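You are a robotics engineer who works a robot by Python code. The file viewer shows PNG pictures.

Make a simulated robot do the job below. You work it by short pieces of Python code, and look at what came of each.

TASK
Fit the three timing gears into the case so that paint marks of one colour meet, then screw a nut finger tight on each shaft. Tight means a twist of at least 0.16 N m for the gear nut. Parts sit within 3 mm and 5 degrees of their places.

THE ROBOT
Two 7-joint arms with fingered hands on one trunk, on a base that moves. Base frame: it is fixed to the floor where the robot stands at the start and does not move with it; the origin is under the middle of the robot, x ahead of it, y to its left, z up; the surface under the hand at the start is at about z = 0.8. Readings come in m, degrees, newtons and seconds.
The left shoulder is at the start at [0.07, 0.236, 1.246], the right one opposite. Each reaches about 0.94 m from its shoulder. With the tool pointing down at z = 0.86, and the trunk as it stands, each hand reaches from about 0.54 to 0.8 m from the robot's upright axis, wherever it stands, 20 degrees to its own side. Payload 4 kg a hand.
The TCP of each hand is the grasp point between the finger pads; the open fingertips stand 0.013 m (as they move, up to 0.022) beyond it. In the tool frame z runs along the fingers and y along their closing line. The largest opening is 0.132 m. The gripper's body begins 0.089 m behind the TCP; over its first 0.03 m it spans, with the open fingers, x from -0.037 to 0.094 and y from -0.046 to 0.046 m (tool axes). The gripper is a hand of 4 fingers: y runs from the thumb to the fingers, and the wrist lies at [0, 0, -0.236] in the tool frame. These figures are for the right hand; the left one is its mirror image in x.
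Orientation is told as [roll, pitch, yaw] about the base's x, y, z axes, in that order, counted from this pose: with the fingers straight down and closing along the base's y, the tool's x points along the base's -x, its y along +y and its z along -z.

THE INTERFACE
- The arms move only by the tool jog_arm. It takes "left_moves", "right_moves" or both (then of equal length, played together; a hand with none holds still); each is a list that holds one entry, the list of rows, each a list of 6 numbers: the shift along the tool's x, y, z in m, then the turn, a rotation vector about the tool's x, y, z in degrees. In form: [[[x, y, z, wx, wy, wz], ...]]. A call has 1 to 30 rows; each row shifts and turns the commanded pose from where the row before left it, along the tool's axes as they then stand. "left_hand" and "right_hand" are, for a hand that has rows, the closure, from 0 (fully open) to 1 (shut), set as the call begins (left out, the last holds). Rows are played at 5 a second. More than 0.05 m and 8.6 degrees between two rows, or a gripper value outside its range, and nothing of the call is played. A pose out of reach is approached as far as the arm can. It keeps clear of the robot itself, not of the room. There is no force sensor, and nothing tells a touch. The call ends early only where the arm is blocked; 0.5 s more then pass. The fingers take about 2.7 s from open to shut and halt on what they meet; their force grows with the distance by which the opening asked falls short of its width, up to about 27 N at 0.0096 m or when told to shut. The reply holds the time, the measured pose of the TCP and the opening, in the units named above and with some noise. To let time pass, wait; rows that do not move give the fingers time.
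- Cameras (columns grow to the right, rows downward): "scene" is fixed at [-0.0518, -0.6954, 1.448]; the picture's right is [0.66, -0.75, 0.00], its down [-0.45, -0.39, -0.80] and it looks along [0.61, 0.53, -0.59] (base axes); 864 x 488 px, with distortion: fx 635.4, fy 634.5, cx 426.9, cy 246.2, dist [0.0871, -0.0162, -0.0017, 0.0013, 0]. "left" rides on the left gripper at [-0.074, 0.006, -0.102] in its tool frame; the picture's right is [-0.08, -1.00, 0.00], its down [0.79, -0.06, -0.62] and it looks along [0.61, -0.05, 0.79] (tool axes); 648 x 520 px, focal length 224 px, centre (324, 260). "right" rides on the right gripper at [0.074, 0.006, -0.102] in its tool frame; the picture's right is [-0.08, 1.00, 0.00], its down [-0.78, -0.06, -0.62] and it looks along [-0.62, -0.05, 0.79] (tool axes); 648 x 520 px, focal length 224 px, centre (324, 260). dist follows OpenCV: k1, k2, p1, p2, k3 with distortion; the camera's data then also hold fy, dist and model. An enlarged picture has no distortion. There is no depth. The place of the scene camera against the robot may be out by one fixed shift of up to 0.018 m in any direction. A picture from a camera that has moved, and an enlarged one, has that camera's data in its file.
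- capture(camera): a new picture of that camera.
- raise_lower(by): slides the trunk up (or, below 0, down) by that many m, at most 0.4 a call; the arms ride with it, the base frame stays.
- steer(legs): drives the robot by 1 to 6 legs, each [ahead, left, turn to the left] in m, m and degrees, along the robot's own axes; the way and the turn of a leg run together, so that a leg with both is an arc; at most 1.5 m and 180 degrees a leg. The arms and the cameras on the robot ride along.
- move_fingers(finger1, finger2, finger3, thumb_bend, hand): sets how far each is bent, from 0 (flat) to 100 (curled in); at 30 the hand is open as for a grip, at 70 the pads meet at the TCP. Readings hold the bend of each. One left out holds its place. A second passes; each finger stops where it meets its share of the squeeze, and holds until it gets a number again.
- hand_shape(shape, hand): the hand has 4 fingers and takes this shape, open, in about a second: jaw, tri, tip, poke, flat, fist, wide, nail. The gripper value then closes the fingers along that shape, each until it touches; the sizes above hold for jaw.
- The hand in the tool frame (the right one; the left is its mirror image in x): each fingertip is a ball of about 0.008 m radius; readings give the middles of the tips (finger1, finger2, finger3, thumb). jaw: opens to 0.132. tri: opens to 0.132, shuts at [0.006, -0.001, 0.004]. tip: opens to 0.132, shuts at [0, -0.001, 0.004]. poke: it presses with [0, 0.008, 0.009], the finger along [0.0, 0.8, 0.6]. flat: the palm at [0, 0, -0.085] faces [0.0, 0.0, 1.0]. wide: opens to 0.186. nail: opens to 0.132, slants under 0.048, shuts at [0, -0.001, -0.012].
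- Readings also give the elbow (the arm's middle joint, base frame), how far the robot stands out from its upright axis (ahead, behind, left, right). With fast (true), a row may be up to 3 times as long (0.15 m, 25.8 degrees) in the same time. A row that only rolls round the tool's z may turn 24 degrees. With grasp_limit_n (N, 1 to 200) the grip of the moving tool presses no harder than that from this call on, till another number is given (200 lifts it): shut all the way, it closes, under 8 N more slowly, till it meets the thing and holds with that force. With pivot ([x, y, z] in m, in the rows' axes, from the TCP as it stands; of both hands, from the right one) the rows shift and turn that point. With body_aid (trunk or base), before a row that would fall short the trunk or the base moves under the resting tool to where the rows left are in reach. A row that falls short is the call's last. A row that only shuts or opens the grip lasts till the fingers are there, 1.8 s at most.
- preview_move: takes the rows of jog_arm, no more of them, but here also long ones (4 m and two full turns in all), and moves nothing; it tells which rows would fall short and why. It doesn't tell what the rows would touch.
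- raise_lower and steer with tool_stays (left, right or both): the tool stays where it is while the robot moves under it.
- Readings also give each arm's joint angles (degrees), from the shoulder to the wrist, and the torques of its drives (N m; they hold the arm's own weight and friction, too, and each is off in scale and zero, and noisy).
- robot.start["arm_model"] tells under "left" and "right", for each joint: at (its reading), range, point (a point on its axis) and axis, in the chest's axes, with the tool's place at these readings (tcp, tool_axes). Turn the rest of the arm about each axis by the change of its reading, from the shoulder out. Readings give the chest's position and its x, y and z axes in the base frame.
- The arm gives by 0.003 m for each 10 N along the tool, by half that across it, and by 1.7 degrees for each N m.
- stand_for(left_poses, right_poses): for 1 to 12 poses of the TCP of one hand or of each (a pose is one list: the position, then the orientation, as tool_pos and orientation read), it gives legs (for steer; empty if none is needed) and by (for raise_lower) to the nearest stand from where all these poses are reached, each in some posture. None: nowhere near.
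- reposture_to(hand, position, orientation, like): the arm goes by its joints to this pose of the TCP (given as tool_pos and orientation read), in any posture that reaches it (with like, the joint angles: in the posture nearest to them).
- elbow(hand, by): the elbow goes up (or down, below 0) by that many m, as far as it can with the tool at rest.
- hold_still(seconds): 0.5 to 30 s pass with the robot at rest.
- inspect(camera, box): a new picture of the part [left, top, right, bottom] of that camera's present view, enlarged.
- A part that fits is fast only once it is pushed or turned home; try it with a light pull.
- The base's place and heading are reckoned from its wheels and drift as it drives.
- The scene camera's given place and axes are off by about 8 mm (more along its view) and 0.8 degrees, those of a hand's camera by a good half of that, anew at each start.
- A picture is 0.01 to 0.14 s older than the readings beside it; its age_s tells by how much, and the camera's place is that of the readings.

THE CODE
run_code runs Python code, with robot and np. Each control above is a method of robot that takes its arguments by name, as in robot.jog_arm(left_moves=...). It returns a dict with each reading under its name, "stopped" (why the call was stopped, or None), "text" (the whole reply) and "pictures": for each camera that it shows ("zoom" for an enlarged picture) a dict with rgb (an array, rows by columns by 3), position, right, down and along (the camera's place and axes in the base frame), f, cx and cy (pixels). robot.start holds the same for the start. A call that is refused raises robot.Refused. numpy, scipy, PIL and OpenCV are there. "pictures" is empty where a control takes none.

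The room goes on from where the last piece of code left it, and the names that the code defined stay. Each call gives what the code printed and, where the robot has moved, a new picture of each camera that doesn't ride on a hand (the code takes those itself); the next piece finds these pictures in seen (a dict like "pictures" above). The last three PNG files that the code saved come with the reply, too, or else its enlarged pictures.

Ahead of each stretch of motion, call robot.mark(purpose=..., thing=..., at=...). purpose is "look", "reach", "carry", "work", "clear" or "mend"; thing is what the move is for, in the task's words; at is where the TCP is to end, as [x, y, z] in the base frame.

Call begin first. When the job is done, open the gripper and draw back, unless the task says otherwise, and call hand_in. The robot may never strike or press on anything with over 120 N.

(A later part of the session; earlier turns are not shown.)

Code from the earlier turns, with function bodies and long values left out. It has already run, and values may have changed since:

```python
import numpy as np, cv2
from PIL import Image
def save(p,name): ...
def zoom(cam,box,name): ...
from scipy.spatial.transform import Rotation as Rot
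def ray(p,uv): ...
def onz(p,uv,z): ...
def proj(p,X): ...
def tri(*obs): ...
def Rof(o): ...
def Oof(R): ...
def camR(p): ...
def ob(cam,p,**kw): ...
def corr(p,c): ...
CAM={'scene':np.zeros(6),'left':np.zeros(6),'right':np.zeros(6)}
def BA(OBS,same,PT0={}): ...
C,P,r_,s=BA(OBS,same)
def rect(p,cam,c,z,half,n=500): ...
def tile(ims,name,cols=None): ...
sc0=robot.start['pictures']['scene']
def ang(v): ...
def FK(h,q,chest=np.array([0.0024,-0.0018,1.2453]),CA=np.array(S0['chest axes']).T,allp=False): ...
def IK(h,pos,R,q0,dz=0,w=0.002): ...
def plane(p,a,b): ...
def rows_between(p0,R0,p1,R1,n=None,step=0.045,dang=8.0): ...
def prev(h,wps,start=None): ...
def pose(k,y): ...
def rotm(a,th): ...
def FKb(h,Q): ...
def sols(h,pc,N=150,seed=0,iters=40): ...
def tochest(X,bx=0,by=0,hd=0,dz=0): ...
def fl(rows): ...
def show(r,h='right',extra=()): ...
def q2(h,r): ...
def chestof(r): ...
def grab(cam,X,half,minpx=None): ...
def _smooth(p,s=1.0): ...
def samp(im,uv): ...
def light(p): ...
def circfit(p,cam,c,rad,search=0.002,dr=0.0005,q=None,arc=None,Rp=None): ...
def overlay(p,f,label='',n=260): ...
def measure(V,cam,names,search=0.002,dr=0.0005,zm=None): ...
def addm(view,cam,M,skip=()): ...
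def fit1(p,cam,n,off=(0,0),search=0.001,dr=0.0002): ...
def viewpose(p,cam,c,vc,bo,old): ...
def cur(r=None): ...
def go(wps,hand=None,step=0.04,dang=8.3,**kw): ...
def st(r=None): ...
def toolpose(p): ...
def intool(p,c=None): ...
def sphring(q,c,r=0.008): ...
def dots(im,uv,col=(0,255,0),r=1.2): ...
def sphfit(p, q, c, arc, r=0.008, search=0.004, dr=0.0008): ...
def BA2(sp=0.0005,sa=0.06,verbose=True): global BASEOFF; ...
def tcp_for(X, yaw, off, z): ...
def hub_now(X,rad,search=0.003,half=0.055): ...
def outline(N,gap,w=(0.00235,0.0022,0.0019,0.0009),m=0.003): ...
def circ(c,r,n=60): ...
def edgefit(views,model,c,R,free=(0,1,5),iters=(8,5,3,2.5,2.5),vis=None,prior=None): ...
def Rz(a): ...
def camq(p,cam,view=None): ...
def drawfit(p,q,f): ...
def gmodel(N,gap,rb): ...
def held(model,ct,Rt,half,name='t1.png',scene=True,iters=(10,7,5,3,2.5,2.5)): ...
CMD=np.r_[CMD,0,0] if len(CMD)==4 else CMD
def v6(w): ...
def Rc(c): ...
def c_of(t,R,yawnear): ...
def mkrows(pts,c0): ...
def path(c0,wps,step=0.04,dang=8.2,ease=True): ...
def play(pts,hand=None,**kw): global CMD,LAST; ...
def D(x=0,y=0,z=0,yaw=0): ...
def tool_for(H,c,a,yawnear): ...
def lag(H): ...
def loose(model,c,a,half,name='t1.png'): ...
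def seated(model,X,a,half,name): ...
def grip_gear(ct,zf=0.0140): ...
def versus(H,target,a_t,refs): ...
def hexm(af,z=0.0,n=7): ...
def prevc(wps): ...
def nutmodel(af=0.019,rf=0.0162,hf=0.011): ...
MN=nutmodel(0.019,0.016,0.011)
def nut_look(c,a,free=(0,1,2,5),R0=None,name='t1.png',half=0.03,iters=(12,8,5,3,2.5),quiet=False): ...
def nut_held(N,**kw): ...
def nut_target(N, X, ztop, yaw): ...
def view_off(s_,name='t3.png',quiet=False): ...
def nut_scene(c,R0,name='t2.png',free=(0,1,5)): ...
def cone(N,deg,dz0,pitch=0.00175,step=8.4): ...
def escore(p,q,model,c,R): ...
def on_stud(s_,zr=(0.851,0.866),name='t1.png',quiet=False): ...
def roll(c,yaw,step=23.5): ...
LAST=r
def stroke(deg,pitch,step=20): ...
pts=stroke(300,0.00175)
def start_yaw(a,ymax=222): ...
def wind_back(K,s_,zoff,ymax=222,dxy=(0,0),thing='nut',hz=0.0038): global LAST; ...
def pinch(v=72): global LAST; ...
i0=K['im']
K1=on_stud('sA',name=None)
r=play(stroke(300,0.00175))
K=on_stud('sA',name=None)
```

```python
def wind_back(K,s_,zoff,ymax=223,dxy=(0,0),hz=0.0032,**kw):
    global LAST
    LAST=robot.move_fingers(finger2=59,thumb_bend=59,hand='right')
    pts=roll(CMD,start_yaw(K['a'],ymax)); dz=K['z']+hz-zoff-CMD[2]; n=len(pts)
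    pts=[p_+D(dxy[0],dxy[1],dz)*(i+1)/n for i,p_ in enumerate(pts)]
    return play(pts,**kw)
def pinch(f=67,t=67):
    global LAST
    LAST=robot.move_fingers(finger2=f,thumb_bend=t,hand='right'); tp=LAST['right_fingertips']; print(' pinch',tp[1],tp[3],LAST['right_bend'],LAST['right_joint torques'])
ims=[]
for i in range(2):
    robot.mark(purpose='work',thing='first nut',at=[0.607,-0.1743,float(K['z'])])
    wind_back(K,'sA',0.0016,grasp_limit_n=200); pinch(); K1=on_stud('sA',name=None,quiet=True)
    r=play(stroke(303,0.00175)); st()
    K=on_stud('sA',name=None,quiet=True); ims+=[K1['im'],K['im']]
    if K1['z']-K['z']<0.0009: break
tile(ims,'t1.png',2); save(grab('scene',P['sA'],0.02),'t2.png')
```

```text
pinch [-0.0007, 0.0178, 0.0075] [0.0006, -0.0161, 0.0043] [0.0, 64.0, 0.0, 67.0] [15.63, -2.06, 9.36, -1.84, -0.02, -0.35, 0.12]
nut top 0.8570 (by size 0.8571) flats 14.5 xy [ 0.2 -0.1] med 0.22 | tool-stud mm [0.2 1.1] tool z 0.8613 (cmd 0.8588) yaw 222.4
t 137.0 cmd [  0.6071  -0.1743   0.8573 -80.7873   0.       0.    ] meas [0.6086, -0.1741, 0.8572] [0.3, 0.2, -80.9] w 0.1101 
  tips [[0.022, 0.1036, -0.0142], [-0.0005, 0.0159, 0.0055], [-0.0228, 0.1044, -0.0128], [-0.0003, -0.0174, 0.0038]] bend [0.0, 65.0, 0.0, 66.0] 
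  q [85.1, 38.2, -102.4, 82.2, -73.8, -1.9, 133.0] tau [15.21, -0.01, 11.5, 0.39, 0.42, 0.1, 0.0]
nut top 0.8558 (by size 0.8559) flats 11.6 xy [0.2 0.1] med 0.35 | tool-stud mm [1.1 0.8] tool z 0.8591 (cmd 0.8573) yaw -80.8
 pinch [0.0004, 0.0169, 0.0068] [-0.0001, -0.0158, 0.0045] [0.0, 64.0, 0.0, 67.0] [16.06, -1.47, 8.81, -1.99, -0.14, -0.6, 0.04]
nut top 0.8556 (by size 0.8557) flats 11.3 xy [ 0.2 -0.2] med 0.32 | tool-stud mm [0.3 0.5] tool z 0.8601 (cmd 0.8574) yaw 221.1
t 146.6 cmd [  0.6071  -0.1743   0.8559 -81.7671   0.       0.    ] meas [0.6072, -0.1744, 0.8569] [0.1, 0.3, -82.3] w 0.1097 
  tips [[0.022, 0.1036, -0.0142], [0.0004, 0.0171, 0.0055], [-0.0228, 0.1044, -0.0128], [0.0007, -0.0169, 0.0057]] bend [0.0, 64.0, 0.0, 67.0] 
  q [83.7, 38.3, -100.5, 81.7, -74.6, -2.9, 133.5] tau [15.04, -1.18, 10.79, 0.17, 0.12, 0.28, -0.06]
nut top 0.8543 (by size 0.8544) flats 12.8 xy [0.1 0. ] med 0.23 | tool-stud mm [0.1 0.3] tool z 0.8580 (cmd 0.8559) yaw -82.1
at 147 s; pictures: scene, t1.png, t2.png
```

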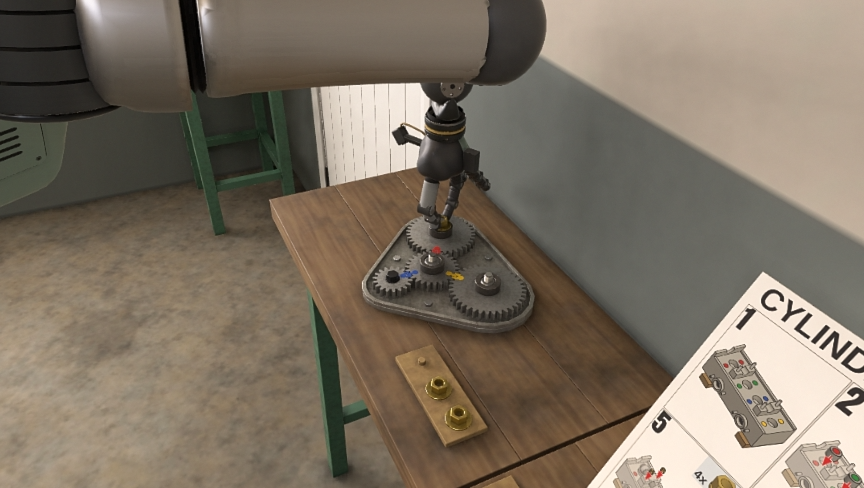

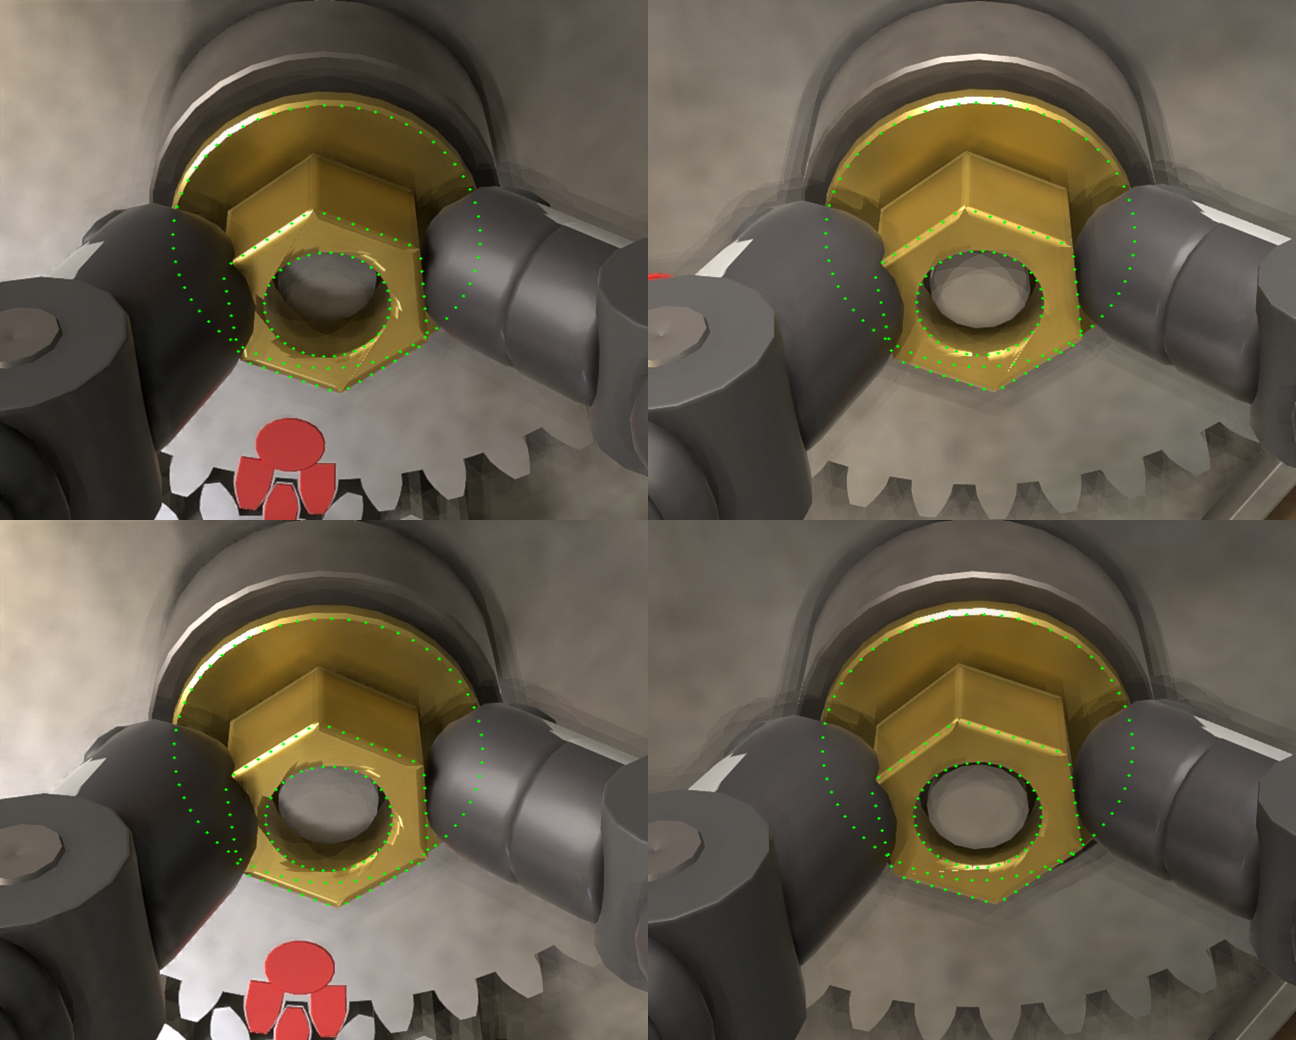

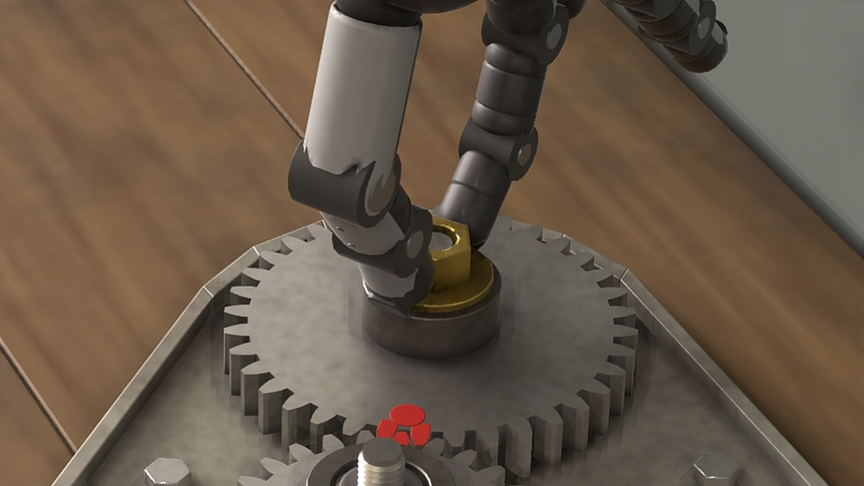

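```python
robot.mark(purpose='work',thing='first nut',at=[0.607,-0.1743,0.854])
wind_back(K,'sA',0.0017,hz=0.0022); K0=on_stud('sA',name=None,quiet=True)
r=play([CMD]*9,hand=1.0); st(); K1=on_stud('sA',name=None,quiet=True)
LAST=robot.move_fingers(finger1=0,finger3=0,hand='right'); st(); K2=on_stud('sA',name=None,quiet=True)
tile([K0['im'],K1['im'],K2['im']],'t1.png'); save(grab('scene',P['sA'],0.02),'t2.png')
```

```text
nut top 0.8542 (by size 0.8545) flats 12.9 xy [ 0.3 -0. ] med 0.32 | tool-stud mm [0.2 0.7] tool z 0.8563 (cmd 0.8548) yaw 222.7
t 153.4 cmd [  0.6071  -0.1743   0.8548 222.4099   0.       0.    ] meas [0.607, -0.1759, 0.8555] [0.6, 0.2, -137.7] w 0.0131 
  tips [[0.0233, 0.0874, -0.0005], [0.0004, 0.0156, 0.0056], [-0.0226, 0.0886, -0.0007], [-0.0007, -0.0157, 0.0029]] bend [17.0, 65.0, 15.0, 66.0] 
  q [102.8, 30.9, -133.8, 87.4, -53.3, 11.7, -158.1] tau [15.36, -2.95, 9.64, -0.56, 0.2, 0.6, -0.05]
nut top 0.8541 (by size 0.8542) flats 13.6 xy [ 0.2 -0.2] med 0.27 | tool-stud mm [0.8 0.1] tool z 0.8573 (cmd 0.8548) yaw 222.4
t 154.3 cmd [  0.6071  -0.1743   0.8548 222.4099   0.       0.    ] meas [0.6069, -0.1759, 0.8555] [0.6, 0.2, -137.7] w 0.1082 
  tips [[0.0223, 0.1041, -0.0135], [0.0004, 0.0156, 0.0056], [-0.0228, 0.1031, -0.0124], [-0.0007, -0.0157, 0.0029]] bend [0.0, 65.0, 1.0, 66.0] 
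  q [102.8, 30.9, -133.8, 87.4, -53.3, 11.7, -158.1] tau [14.93, -2.68, 10.0, -0.53, 0.21, 0.73, -0.04]
nut top 0.8541 (by size 0.8542) flats 13.6 xy [ 0.2 -0.2] med 0.29 | tool-stud mm [0.8 0.1] tool z 0.8573 (cmd 0.8548) yaw 222.4
at 154 s; pictures: scene, t1.png, t2.png
```

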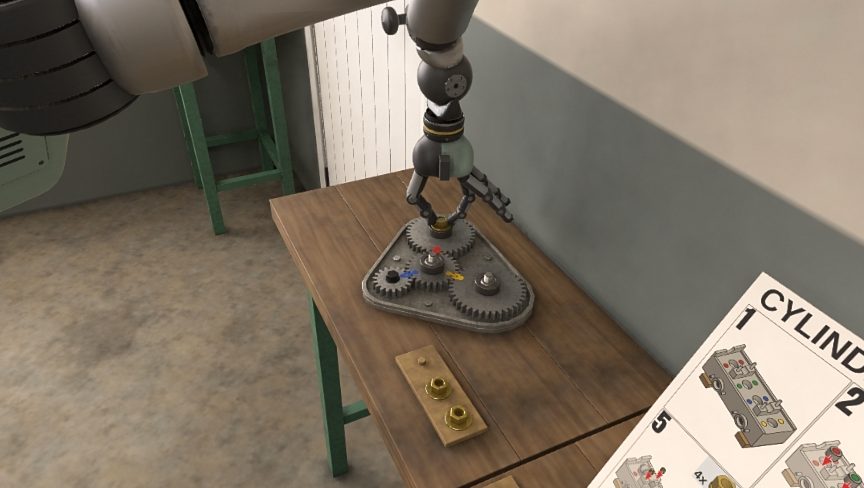

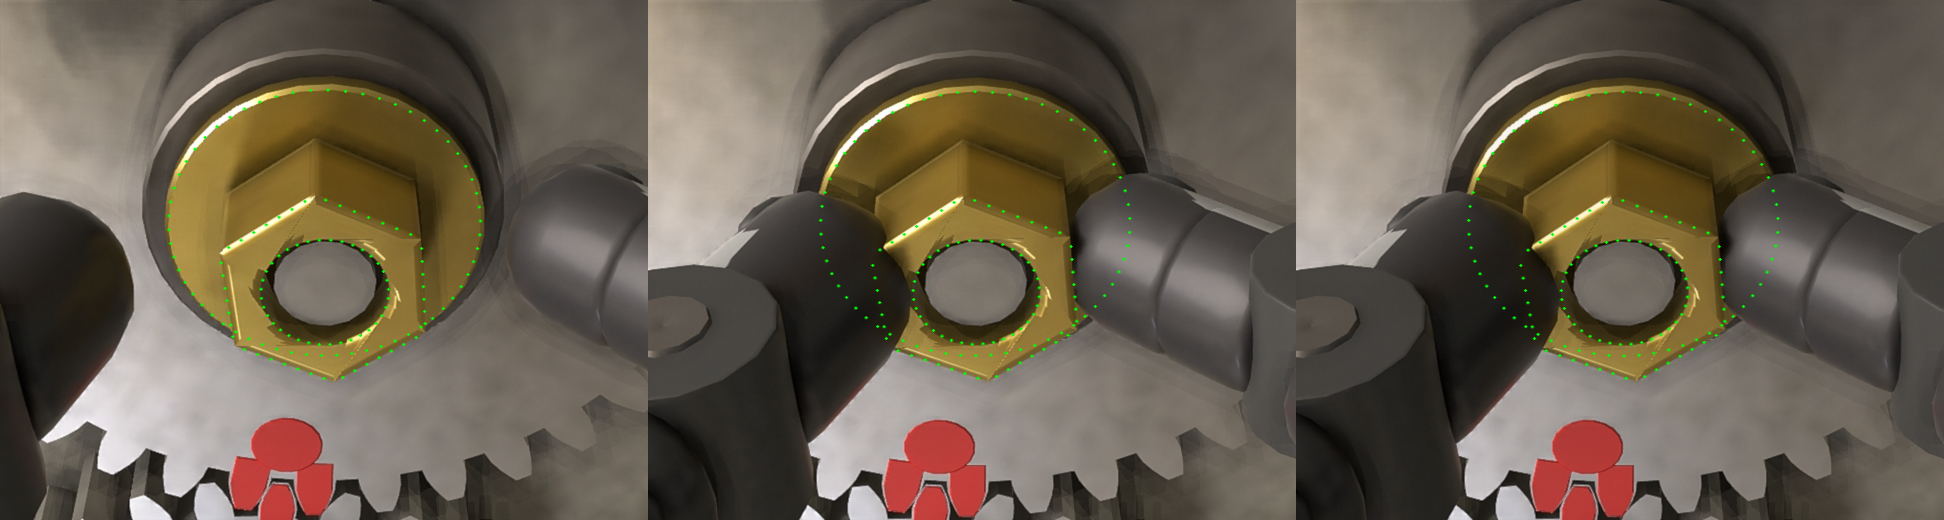

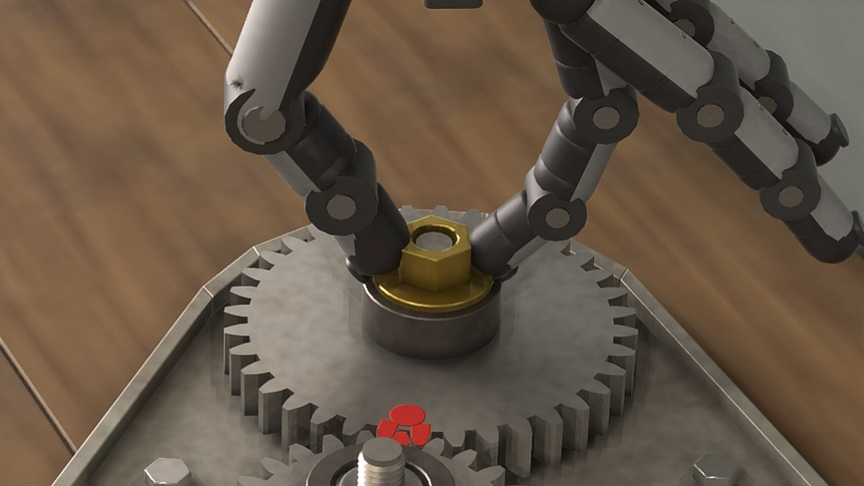

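```python
def twist(K): return (K['a']-(c_of(K['t'],K['R'],CMD[3])[3]+90)+15)%60-15
def turn_step(s_,deg,step=15):
    r=play(stroke(deg,0.00175,step)); K=on_stud(s_,name=None,quiet=True)
    print(f"   cmd yaw {CMD[3]:.1f} meas {(r['right_orientation'][2]-CMD[3]+180)%360-180:+.1f} twist {twist(K):.1f} tau7 {r['right_joint torques'][6]} tips {r['right_fingertips'][1]} {r['right_fingertips'][3]}")
    return K
ims=[]
for deg in (60,25,25,25,25,25,25):
    K=turn_step('sA',deg); ims.append(K['im'])
    if twist(K)>7 or abs(LAST['right_joint torques'][6])>0.2: break
tile(ims[-3:],'t1.png')
```

```text
nut top 0.8538 (by size 0.8543) flats 19.4 xy [ 0.2 -0.2] med 0.24 | tool-stud mm [ 0.6 -0.3] tool z 0.8572 (cmd 0.8545) yaw 163.0
   cmd yaw 162.4 meas +0.3 twist 6.4 tau7 0.3 tips [0.0004, 0.0156, 0.0056] [-0.0007, -0.0157, 0.0029]
at 156 s; pictures: scene, t1.png
```

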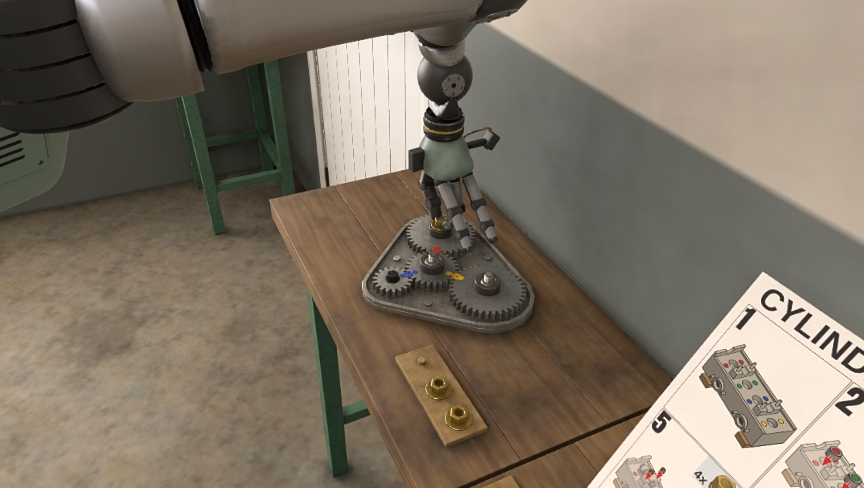

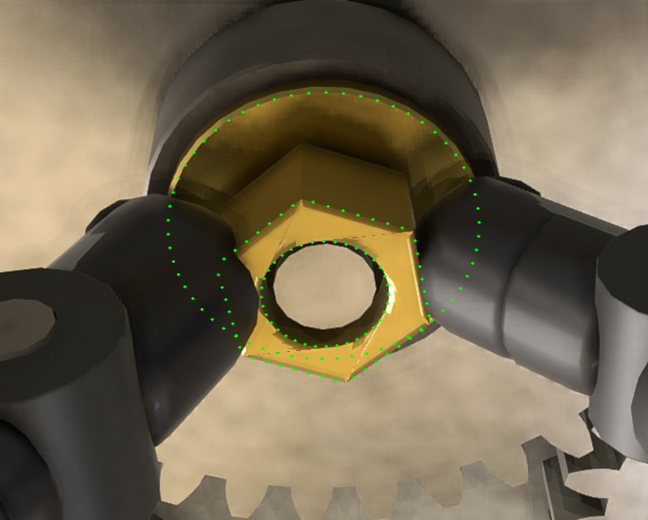

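```python
K=turn_step('sA',8,step=4); tile([K['im']],'t1.png'); st()
```

```text
nut top 0.8540 (by size 0.8543) flats 10.6 xy [ 0.1 -0.2] med 0.24 | tool-stud mm [ 0.4 -0.2] tool z 0.8572 (cmd 0.8545) yaw 154.7
   cmd yaw 154.4 meas +0.1 twist 6.0 tau7 0.19 tips [0.0004, 0.0156, 0.0056] [-0.0007, -0.0157, 0.0029]
t 156.4 cmd [  0.6071  -0.1743   0.8545 154.4099   0.       0.    ] meas [0.6065, -0.1761, 0.8552] [0.8, 0.3, 154.5] w 0.1079 
  tips [[0.0223, 0.1041, -0.0135], [0.0004, 0.0156, 0.0056], [-0.0228, 0.1031, -0.0124], [-0.0007, -0.0157, 0.0029]] bend [0.0, 65.0, 1.0, 66.0] 
  q [95.4, 34.5, -120.3, 84.3, -64.0, 6.5, -96.3] tau [14.56, -2.57, 11.23, -0.71, 0.59, 0.41, 0.19]
at 156 s; pictures: scene, t1.png
```

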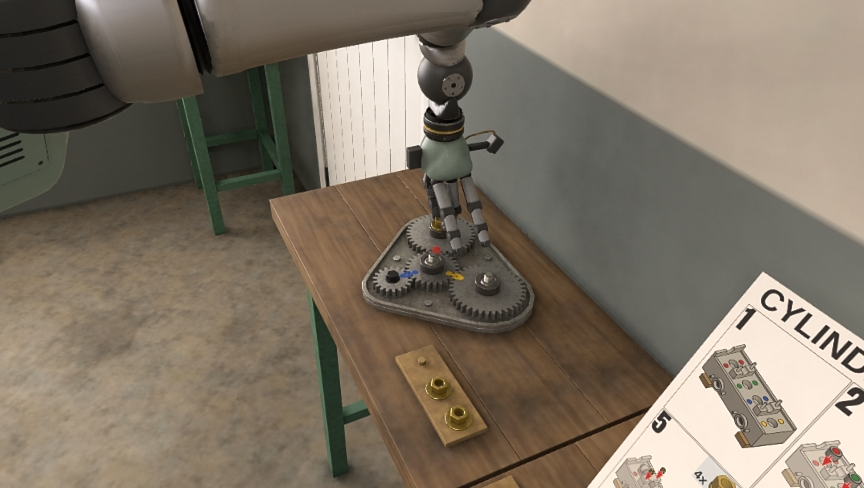

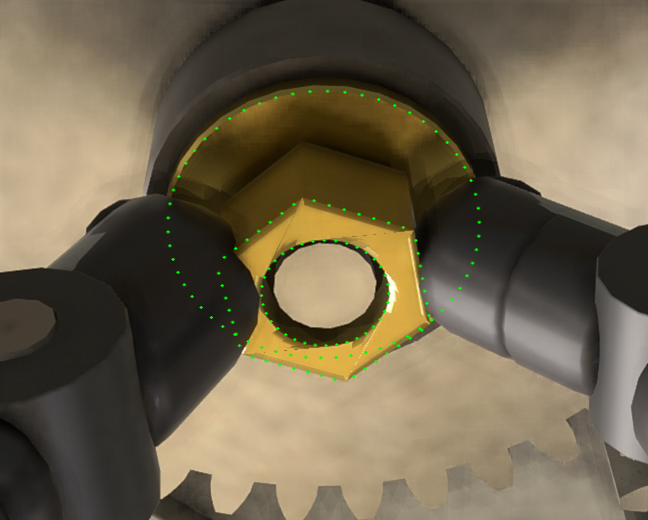

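```python
ims=[]
for deg in (16,16,16,16,16,16):
    K=turn_step('sA',deg,step=8); ims.append(K['im'])
    if twist(K)>12 or abs(LAST['right_joint torques'][6])>0.45: break
tile(ims[-3:],'t1.png'); save(grab('scene',P['sA']-[0,0,0.01],0.07),'t2.png')
```

```text
nut top 0.8541 (by size 0.8543) flats 55.7 xy [ 0.1 -0.1] med 0.19 | tool-stud mm [ 0.4 -0.2] tool z 0.8572 (cmd 0.8544) yaw 138.9
   cmd yaw 138.4 meas +0.3 twist 6.9 tau7 0.39 tips [0.0004, 0.0156, 0.0056] [-0.0007, -0.0157, 0.0029]
nut top 0.8541 (by size 0.8545) flats 42.9 xy [ 0.2 -0.1] med 0.21 | tool-stud mm [-0.4  0.4] tool z 0.8573 (cmd 0.8544) yaw 123.2
   cmd yaw 122.4 meas +0.7 twist 9.7 tau7 0.39 tips [0.0004, 0.0156, 0.0056] [-0.0007, -0.0157, 0.0029]
nut top 0.8541 (by size 0.8544) flats 31.3 xy [-0.1 -0.2] med 0.30 | tool-stud mm [-0.3  0.5] tool z 0.8572 (cmd 0.8543) yaw 107.3
   cmd yaw 106.4 meas +0.9 twist 14.0 tau7 0.65 tips [0.0004, 0.0156, 0.0056] [-0.0007, -0.0157, 0.0029]
at 159 s; pictures: scene, t1.png, t2.png
```

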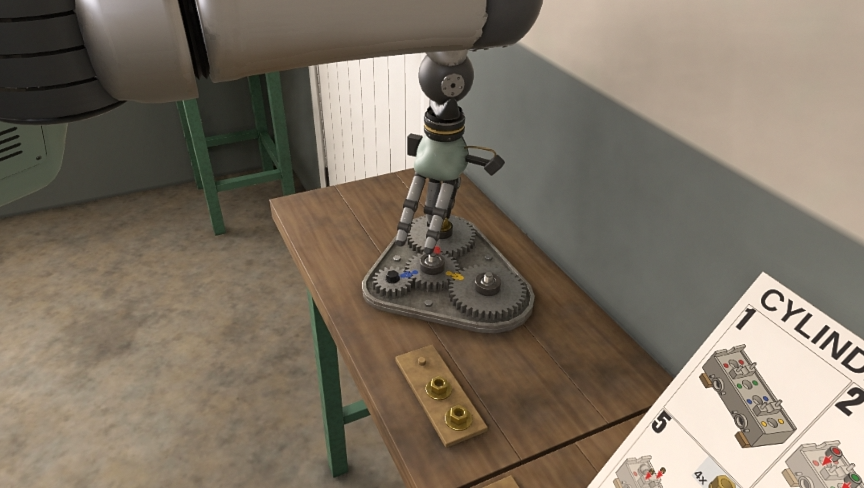

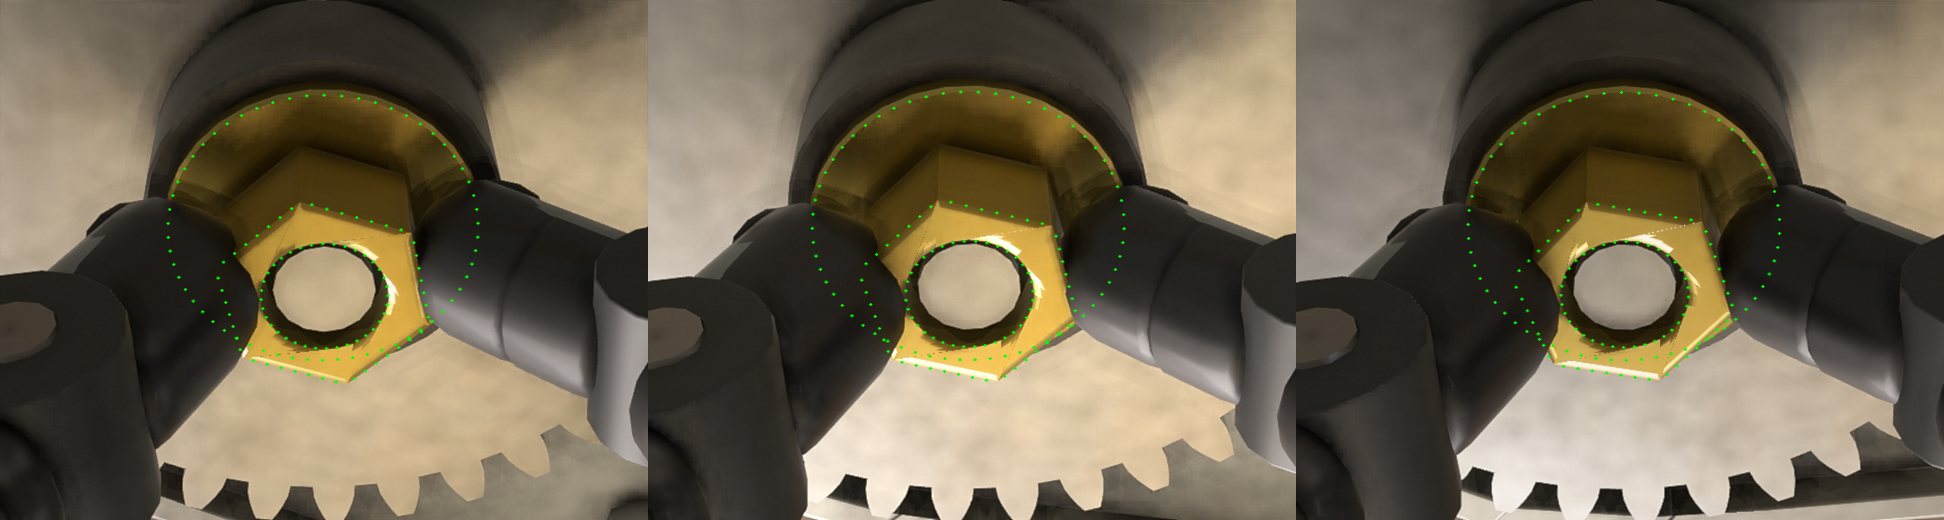

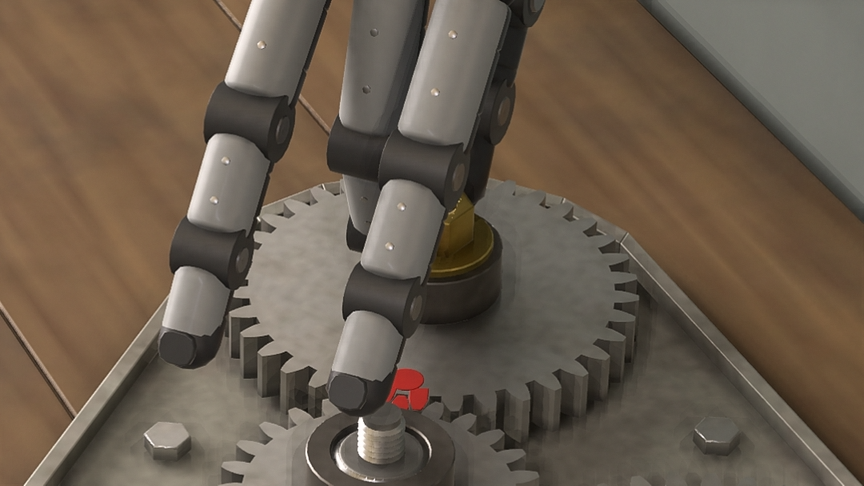

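```python
robot.mark(purpose='clear',thing='first nut',at=[0.607,-0.1743,0.885])
LAST=robot.move_fingers(finger2=59,thumb_bend=59,hand='right')
K=on_stud('sA',name='t3.png')
g=v6(tcp_for(P['n2'],96,(0,-0.0005),0.8245))
robot.mark(purpose='reach',thing='second nut',at=list(map(float,g[:3])))
pts=[CMD+D(z=0.005),CMD+D(z=0.018)]
pts+=path(pts[-1],[CMD+D(z=0.07),g+D(0.02,0.02,0.10),g+D(z=0.06),g+D(z=0.024)])
r=play(pts); st()
```

```text
gear seen off by mm [ 1.13 -0.5  -1.58] angle -148.56 med 0.31 292
nut top 0.8540 (by size 0.8544) flats 31.8 xy [-0.  -0.3] med 0.22 | tool-stud mm [-0.4  0.4] tool z 0.8550 (cmd 0.8543) yaw 106.6
t 163.7 cmd [ 0.3617 -0.3752  0.8485 96.      0.      0.    ] meas [0.361, -0.3749, 0.8497] [0.0, 0.1, 95.9] w 0.1196 
  tips [[0.0223, 0.1041, -0.0135], [-0.0002, 0.0255, 0.0046], [-0.0228, 0.1031, -0.0124], [0.0005, -0.0281, 0.0031]] bend [0.0, 59.0, 1.0, 59.0] 
  q [92.8, 89.4, -119.4, 127.1, -68.3, -15.9, -53.3] tau [5.21, -1.62, 10.29, 1.43, -0.13, -0.08, 0.05]
at 164 s; pictures: scene, t3.png
```

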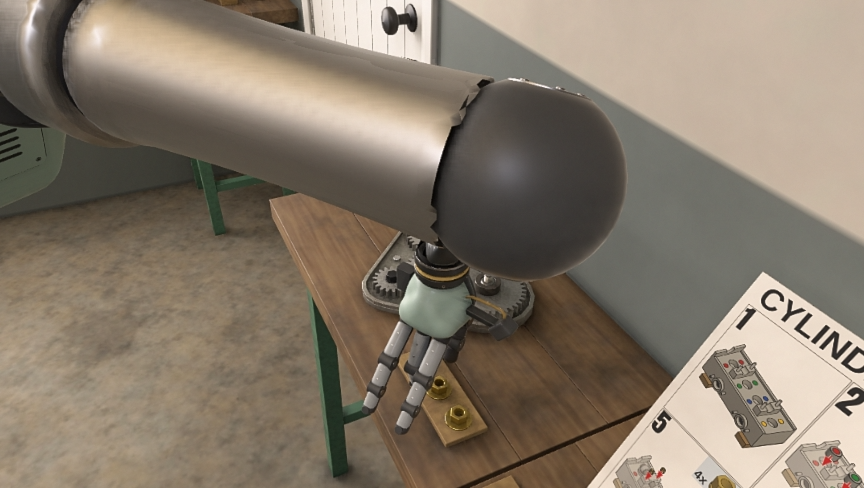

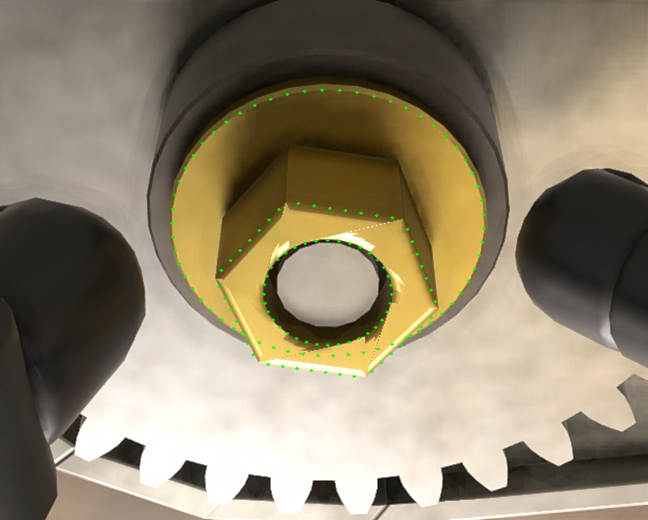

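```python
N=nut_look(P['n2'],6.3); save(grab('scene',P['sI']+[0.02,-0.01,-0.02],0.12),'t2.png')
```

```text
nut [ 0.3625 -0.3754  0.8225] [0.  0.  6.1] med 0.21 90 in tool [ 0.0016 -0.0009  0.0281] lag [-0.0002  0.0013  0.0021 -0.0175 -0.0745  0.0493]
at 164 s; pictures: t1.png, t2.png
```

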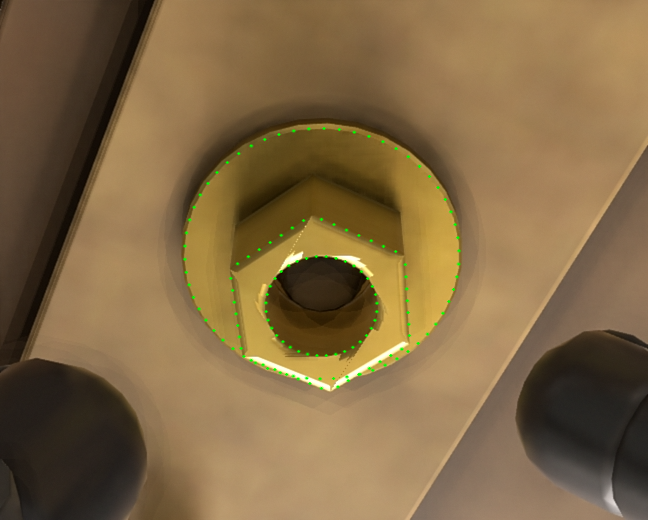

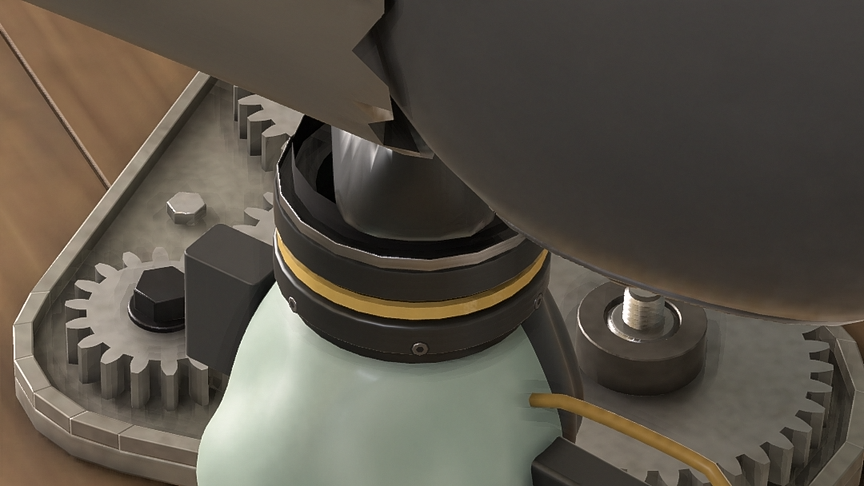

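```python
def pick_nut(N,thing,s_):
    ct=N['ct']; sh=Rc(CMD)@np.array([ct[0],ct[1],0]); dz=ct[2]-0.003; g=CMD+D(sh[0],sh[1],-dz)
    assert N['f']['med']<0.45 and np.linalg.norm(sh)<0.004
    play([g+D(z=dz*0.65),g+D(z=dz*0.3),g+D(z=0.002),g]); pinch()
    tp=LAST['right_fingertips']; assert 0.030<tp[1][1]-tp[3][1]<0.037
    robot.mark(purpose='carry',thing=thing,at=[float(P[s_][0]),float(P[s_][1]),0.865])
    c=CMD.copy(); play([c+D(z=z) for z in (0.004,0.012,0.020,0.028)]); st()
    N=dict(N); N['ct']=np.array([0,0,0.003]); return N
N=pick_nut(N,'second nut','sI')
```

```text
pinch [0.0003, 0.0167, 0.0073] [0.0003, -0.0146, 0.0045] [0.0, 64.0, 1.0, 68.0] [5.05, -0.82, 8.42, 1.63, -0.08, 0.13, 0.05]
t 167.3 cmd [ 0.3627 -0.3767  0.8514 96.      0.      0.    ] meas [0.3607, -0.3765, 0.851] [0.0, 0.1, 95.9] w 0.1045 
  tips [[0.0223, 0.1041, -0.0135], [0.0007, 0.0184, 0.0066], [-0.0228, 0.1031, -0.0124], [0.0, -0.0133, 0.0038]] bend [0.0, 63.0, 1.0, 67.0] 
  q [91.7, 90.0, -118.0, 127.2, -68.5, -15.7, -53.7] tau [5.05, -1.68, 9.82, 1.28, -0.07, 0.06, 0.04]
at 167 s; pictures: scene
```

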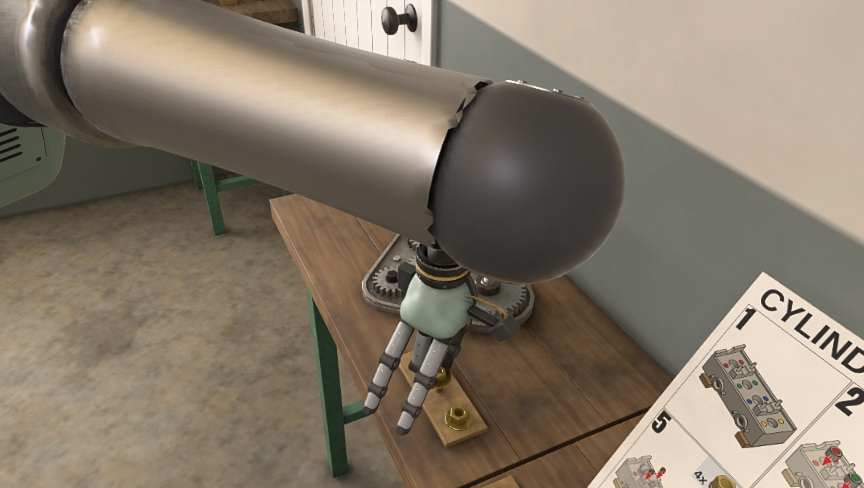

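```python
N=nut_held(N); save(grab('scene',N['f']['c'],0.03),'t2.png')
```

```text
nut [ 0.3621 -0.376   0.848 ] [-0.1 -3.8 19. ] med 0.17 19 in tool [-0.0006  0.0002  0.0041] lag [-0.0004  0.0001  0.0007 -0.1012 -0.1312  0.0478]
at 167 s; pictures: t1.png, t2.png
```

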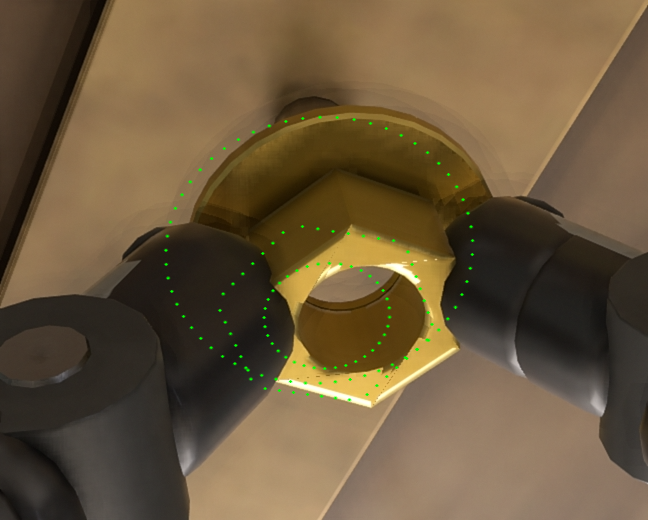

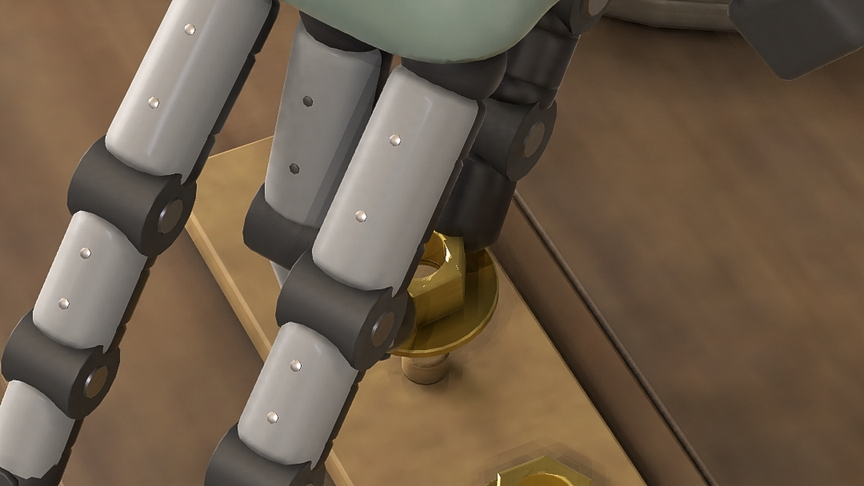

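```python
def nut_search(name='t1.png'):
    t,R=toolpose(robot.capture(camera='right')['pictures']['right'])
    p=grab('right',t+R@[0,0.001,0.007],0.03); q=camq(p,'right'); t,R=toolpose(p)
    def pose(y,z,a,x=0): return t+R@[x,y,z], R@Rot.from_euler('x',a,degrees=True).as_matrix()@np.diag([1.,-1,-1])@Rz(90)
    best=max((escore(p,q,MN,*pose(y,z,a)),y,z,a) for y in np.arange(-0.002,0.006,0.0004) for z in np.arange(0.0,0.006,0.0004) for a in range(-16,17,2))
    c,R0=pose(*best[1:]); f=edgefit([(p,q)],MN,c,R0,free=range(6),iters=(6,5,4,3,2.5,2.5)); ct=R.T@(f['c']-t)
    print(np.round(best,4),'nut',f['c'],np.round(f['e'],1),'tilt',round(np.degrees(np.arccos(f['R'][2,2])),1),'med',round(f['med'],2),f['n'],'in tool',ct)
    im=drawfit(p,q,f); Image.fromarray(im).save(name)
    return dict(f=f,t=t,R=R,ct=ct,Rt=R.T@f['R'],p=p,im=im)
N=nut_search()
```

```text
[0.5068 0.0036 0.002  6.    ] nut [ 0.3587 -0.3765  0.8491] [ 0.4 -5.3  8.8] tilt 5.3 med 0.2 40 in tool [-0.0005  0.0037  0.003 ]
at 167 s; pictures: t1.png
```

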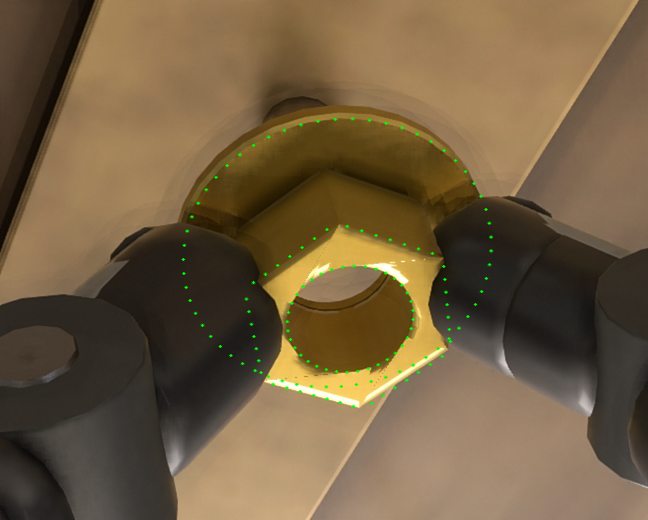

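```python
def arc(r,z,a0,a1,n):
    t=np.radians(np.linspace(a0,a1,n));U=np.stack([np.cos(t),np.sin(t),0*t],1);return r*U+[0,0,z],U
def cat(*ms): return np.vstack([m[0] for m in ms]),np.vstack([m[1] for m in ms])
def sides(z,ks,n=9):
    a,b=hexm(0.019,z,n); i=np.concatenate([np.arange(k*n,k*n+n) for k in ks]); return a[i],b[i]
MH=cat(sides(0,(1,2,4,5)),circ((0,0,0),0.00615,36),arc(0.016,-0.013,215,325,30),sides(-0.011,(4,5)),arc(0.00615,-0.013,55,125,10))
def nut_search(name='t1.png',p=None):
    if p is None:
        t,R=toolpose(robot.capture(camera='right')['pictures']['right']); p=grab('right',t+R@[0,0.001,0.007],0.03)
    q=camq(p,'right'); t,R=toolpose(p); pp=dict(rgb=(255*(p['rgb']/255.)**0.6).astype(np.uint8))
    def pose(y,z,a,x=0): return t+R@[x,y,z], R@Rot.from_euler('x',a,degrees=True).as_matrix()@np.diag([1.,-1,-1])@Rz(90)
    best=max((escore(pp,q,MH,*pose(y,z,a)),y,z,a) for y in np.arange(-0.002,0.006,0.0004) for z in np.arange(0.0,0.006,0.0004) for a in range(-4,17,2))
    c,R0=pose(*best[1:]); f=edgefit([(pp,q)],MH,c,R0,free=range(6),iters=(6,5,4,3,2.5,2.5)); ct=R.T@(f['c']-t)
    print(np.round(best,4),'nut',f['c'],np.round(f['e'],1),'tilt',round(np.degrees(np.arccos(f['R'][2,2])),1),'med',round(f['med'],2),f['n'],'in tool',ct)
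    im=drawfit(pp,q,f); Image.fromarray(im).save(name)
    return dict(f=f,t=t,R=R,ct=ct,Rt=R.T@f['R'],p=p,im=im)
_=nut_search('t2.png',K0p) if 'K0p' in globals() else None
N=nut_search()
fs=nut_scene(N['f']['c'],N['f']['R'])
```

```text
[0.6283 0.0036 0.0024 8.    ] nut [ 0.3586 -0.3763  0.8488] [ 0.  -7.4  7.8] tilt 7.4 med 0.22 70 in tool [-0.0007  0.0037  0.0033]
 scene nut [ 0.3574 -0.3758  0.8488] [ 0.  -7.4  9.5] 0.31 40
at 167 s; pictures: t1.png, t2.png
```

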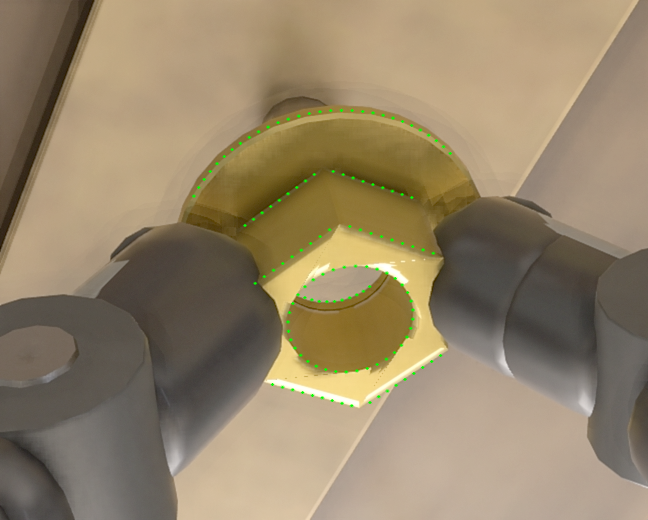

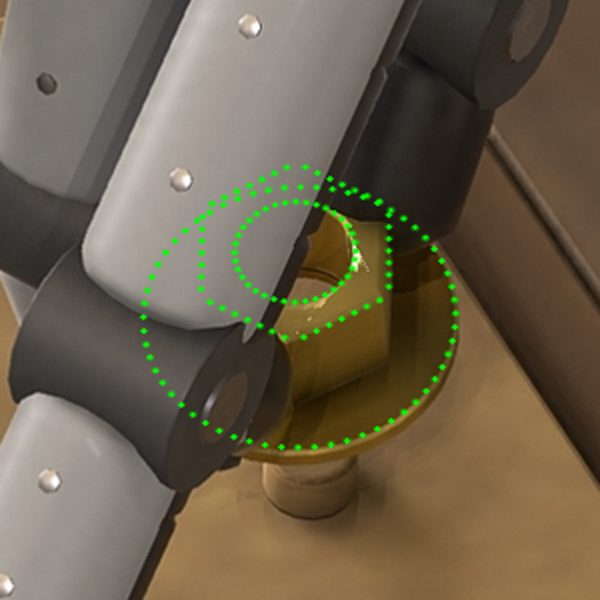

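```python
def carry_nut(N,s_,yaw):
    g=nut_target(N,P[s_],0.8705,yaw)-np.array([0.0,0,0.0005,0.2,0,0]); print(g)
    d=g-CMD
    pts=path(CMD,[CMD+D(z=0.055,yaw=10),CMD+D(d[0]*0.2,d[1]*0.2,0.055,d[3]*0.35),g+D(-d[0]*0.1,-d[1]*0.1,0.035,-15),g],step=0.04,dang=8.4)
    txt=robot.preview_move(right_moves=fl(mkrows(pts,CMD)))['text'].split('\n')[0]; print(txt); assert 'every row' in txt
    play(pts); st()
carry_nut(N,'sI',214)
```

```text
[  0.5252  -0.2201   0.8728 213.806   -5.9373  -4.4843]
every row is in reach
t 171.6 cmd [  0.5252  -0.2201   0.8728 213.806   -5.9373  -4.4843] meas [0.5263, -0.2213, 0.8742] [7.3, 0.5, -146.6] w 0.1046 
  tips [[0.0223, 0.1041, -0.0135], [0.0007, 0.0184, 0.0066], [-0.0228, 0.1031, -0.0124], [-0.0005, -0.0121, 0.0031]] bend [0.0, 63.0, 1.0, 67.0] 
  q [95.4, 47.9, -115.6, 108.8, -71.9, -9.7, -145.6] tau [14.08, -0.87, 11.89, 0.22, -0.08, -0.23, -0.08]
at 172 s; pictures: scene
```

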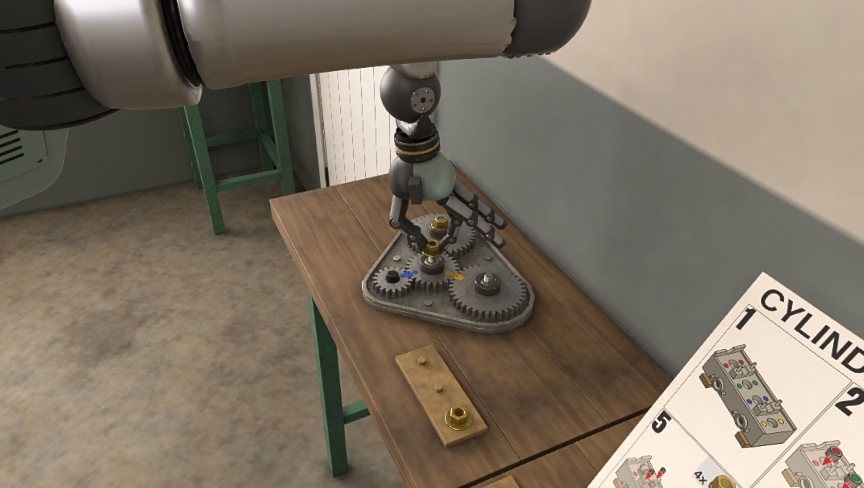

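```python
def nut_vs(s_):
    N=nut_search(); off=view_off(s_,name=None); c=N['f']['c']-off; b=c-N['f']['R'][:,2]*0.013
    print('nut top',c,'bottom centre',b,'to go mm',np.round((P[s_]-b)[:2]*1e3,2))
    fs=nut_scene(c,N['f']['R']); bs=fs['c']-N['f']['R'][:,2]*0.013; v=(P[s_]-corr(light(sc0),CAM['scene'])['position'])[:2]; v/=np.linalg.norm(v); w=np.array([-v[1],v[0]])
    print(' across the scene view: hand',round((P[s_]-b)[:2]@w*1e3,2),'scene',round((P[s_]-bs)[:2]@w*1e3,2),' along: hand',round((P[s_]-b)[:2]@v*1e3,2),'scene',round((P[s_]-bs)[:2]@v*1e3,2))
    return N,c,b,bs
N,c,b,bs=nut_vs('sI')
```

```text
[0.6154 0.0036 0.0024 8.    ] nut [ 0.5283 -0.225   0.8706] [  0.4   0.3 125.3] tilt 0.5 med 0.3 72 in tool [-0.0007  0.0035  0.0034]
 gear seen off by mm [ 1.44 -1.68 -0.87] angle 156.6 med 0.42 164
nut top [ 0.5268 -0.2234  0.8714] bottom centre [ 0.5268 -0.2235  0.8584] to go mm [ 0.09 -0.38]
 scene nut [ 0.5273 -0.2229  0.8714] [  0.4   0.3 130. ] 0.22 86
 across the scene view: hand -0.35 scene -0.41  along: hand -0.18 scene -0.89
at 172 s; pictures: t1.png, t2.png
```

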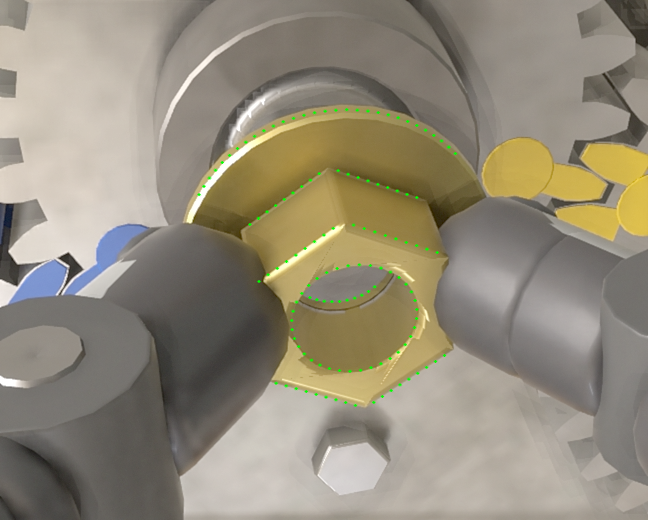

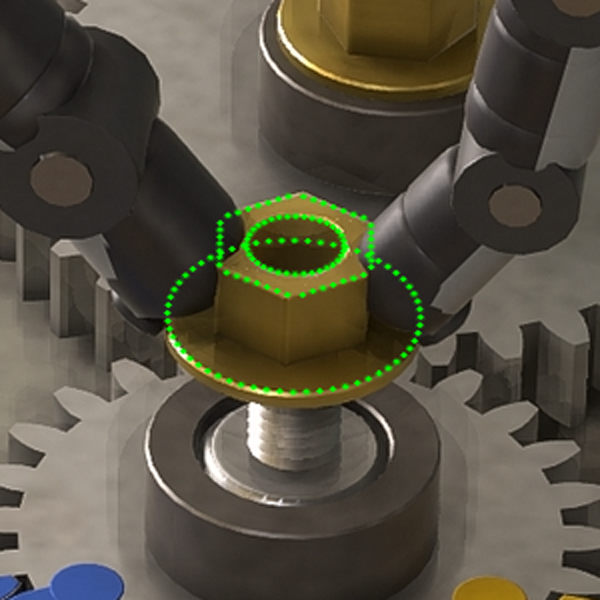

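```python
dxy=(P['sI']-(0.7*b+0.3*bs))[:2]; dz=c[2]-0.8628; c0=CMD+D(dxy[0],dxy[1])
r=play([c0+D(z=-dz*u) for u in (0.2,0.5,0.8,1.0)]); st()
N,c,b,bs=nut_vs('sI')
```

```text
t 172.9 cmd [  0.5251  -0.2206   0.8642 213.806   -5.9373  -4.4843] meas [0.5249, -0.2205, 0.8647] [7.3, 0.6, -146.6] w 0.1045 
  tips [[0.0223, 0.1041, -0.0135], [0.0007, 0.0184, 0.0066], [-0.0228, 0.1031, -0.0124], [-0.0005, -0.0121, 0.0031]] bend [0.0, 63.0, 1.0, 67.0] 
  q [94.4, 47.7, -116.0, 108.3, -70.9, -10.6, -146.0] tau [13.03, -0.99, 11.21, 0.62, -0.42, 0.19, 0.03]
[0.593  0.0036 0.0028 8.    ] nut [ 0.527  -0.2253  0.862 ] [ -1.6   0.8 126.5] tilt 1.8 med 0.21 65 in tool [-0.0005  0.0036  0.0034]
 gear seen off by mm [ 0.65 -1.25 -0.81] angle 156.22 med 0.22 170
nut top [ 0.5264 -0.2241  0.8628] bottom centre [ 0.5268 -0.224   0.8498] to go mm [0.1  0.15]
 scene nut [ 0.526  -0.2243  0.8628] [ -1.6   0.8 129.4] 0.25 78
 across the scene view: hand 0.05 scene 0.01  along: hand 0.18 scene 0.57
at 173 s; pictures: scene, t1.png, t2.png
```

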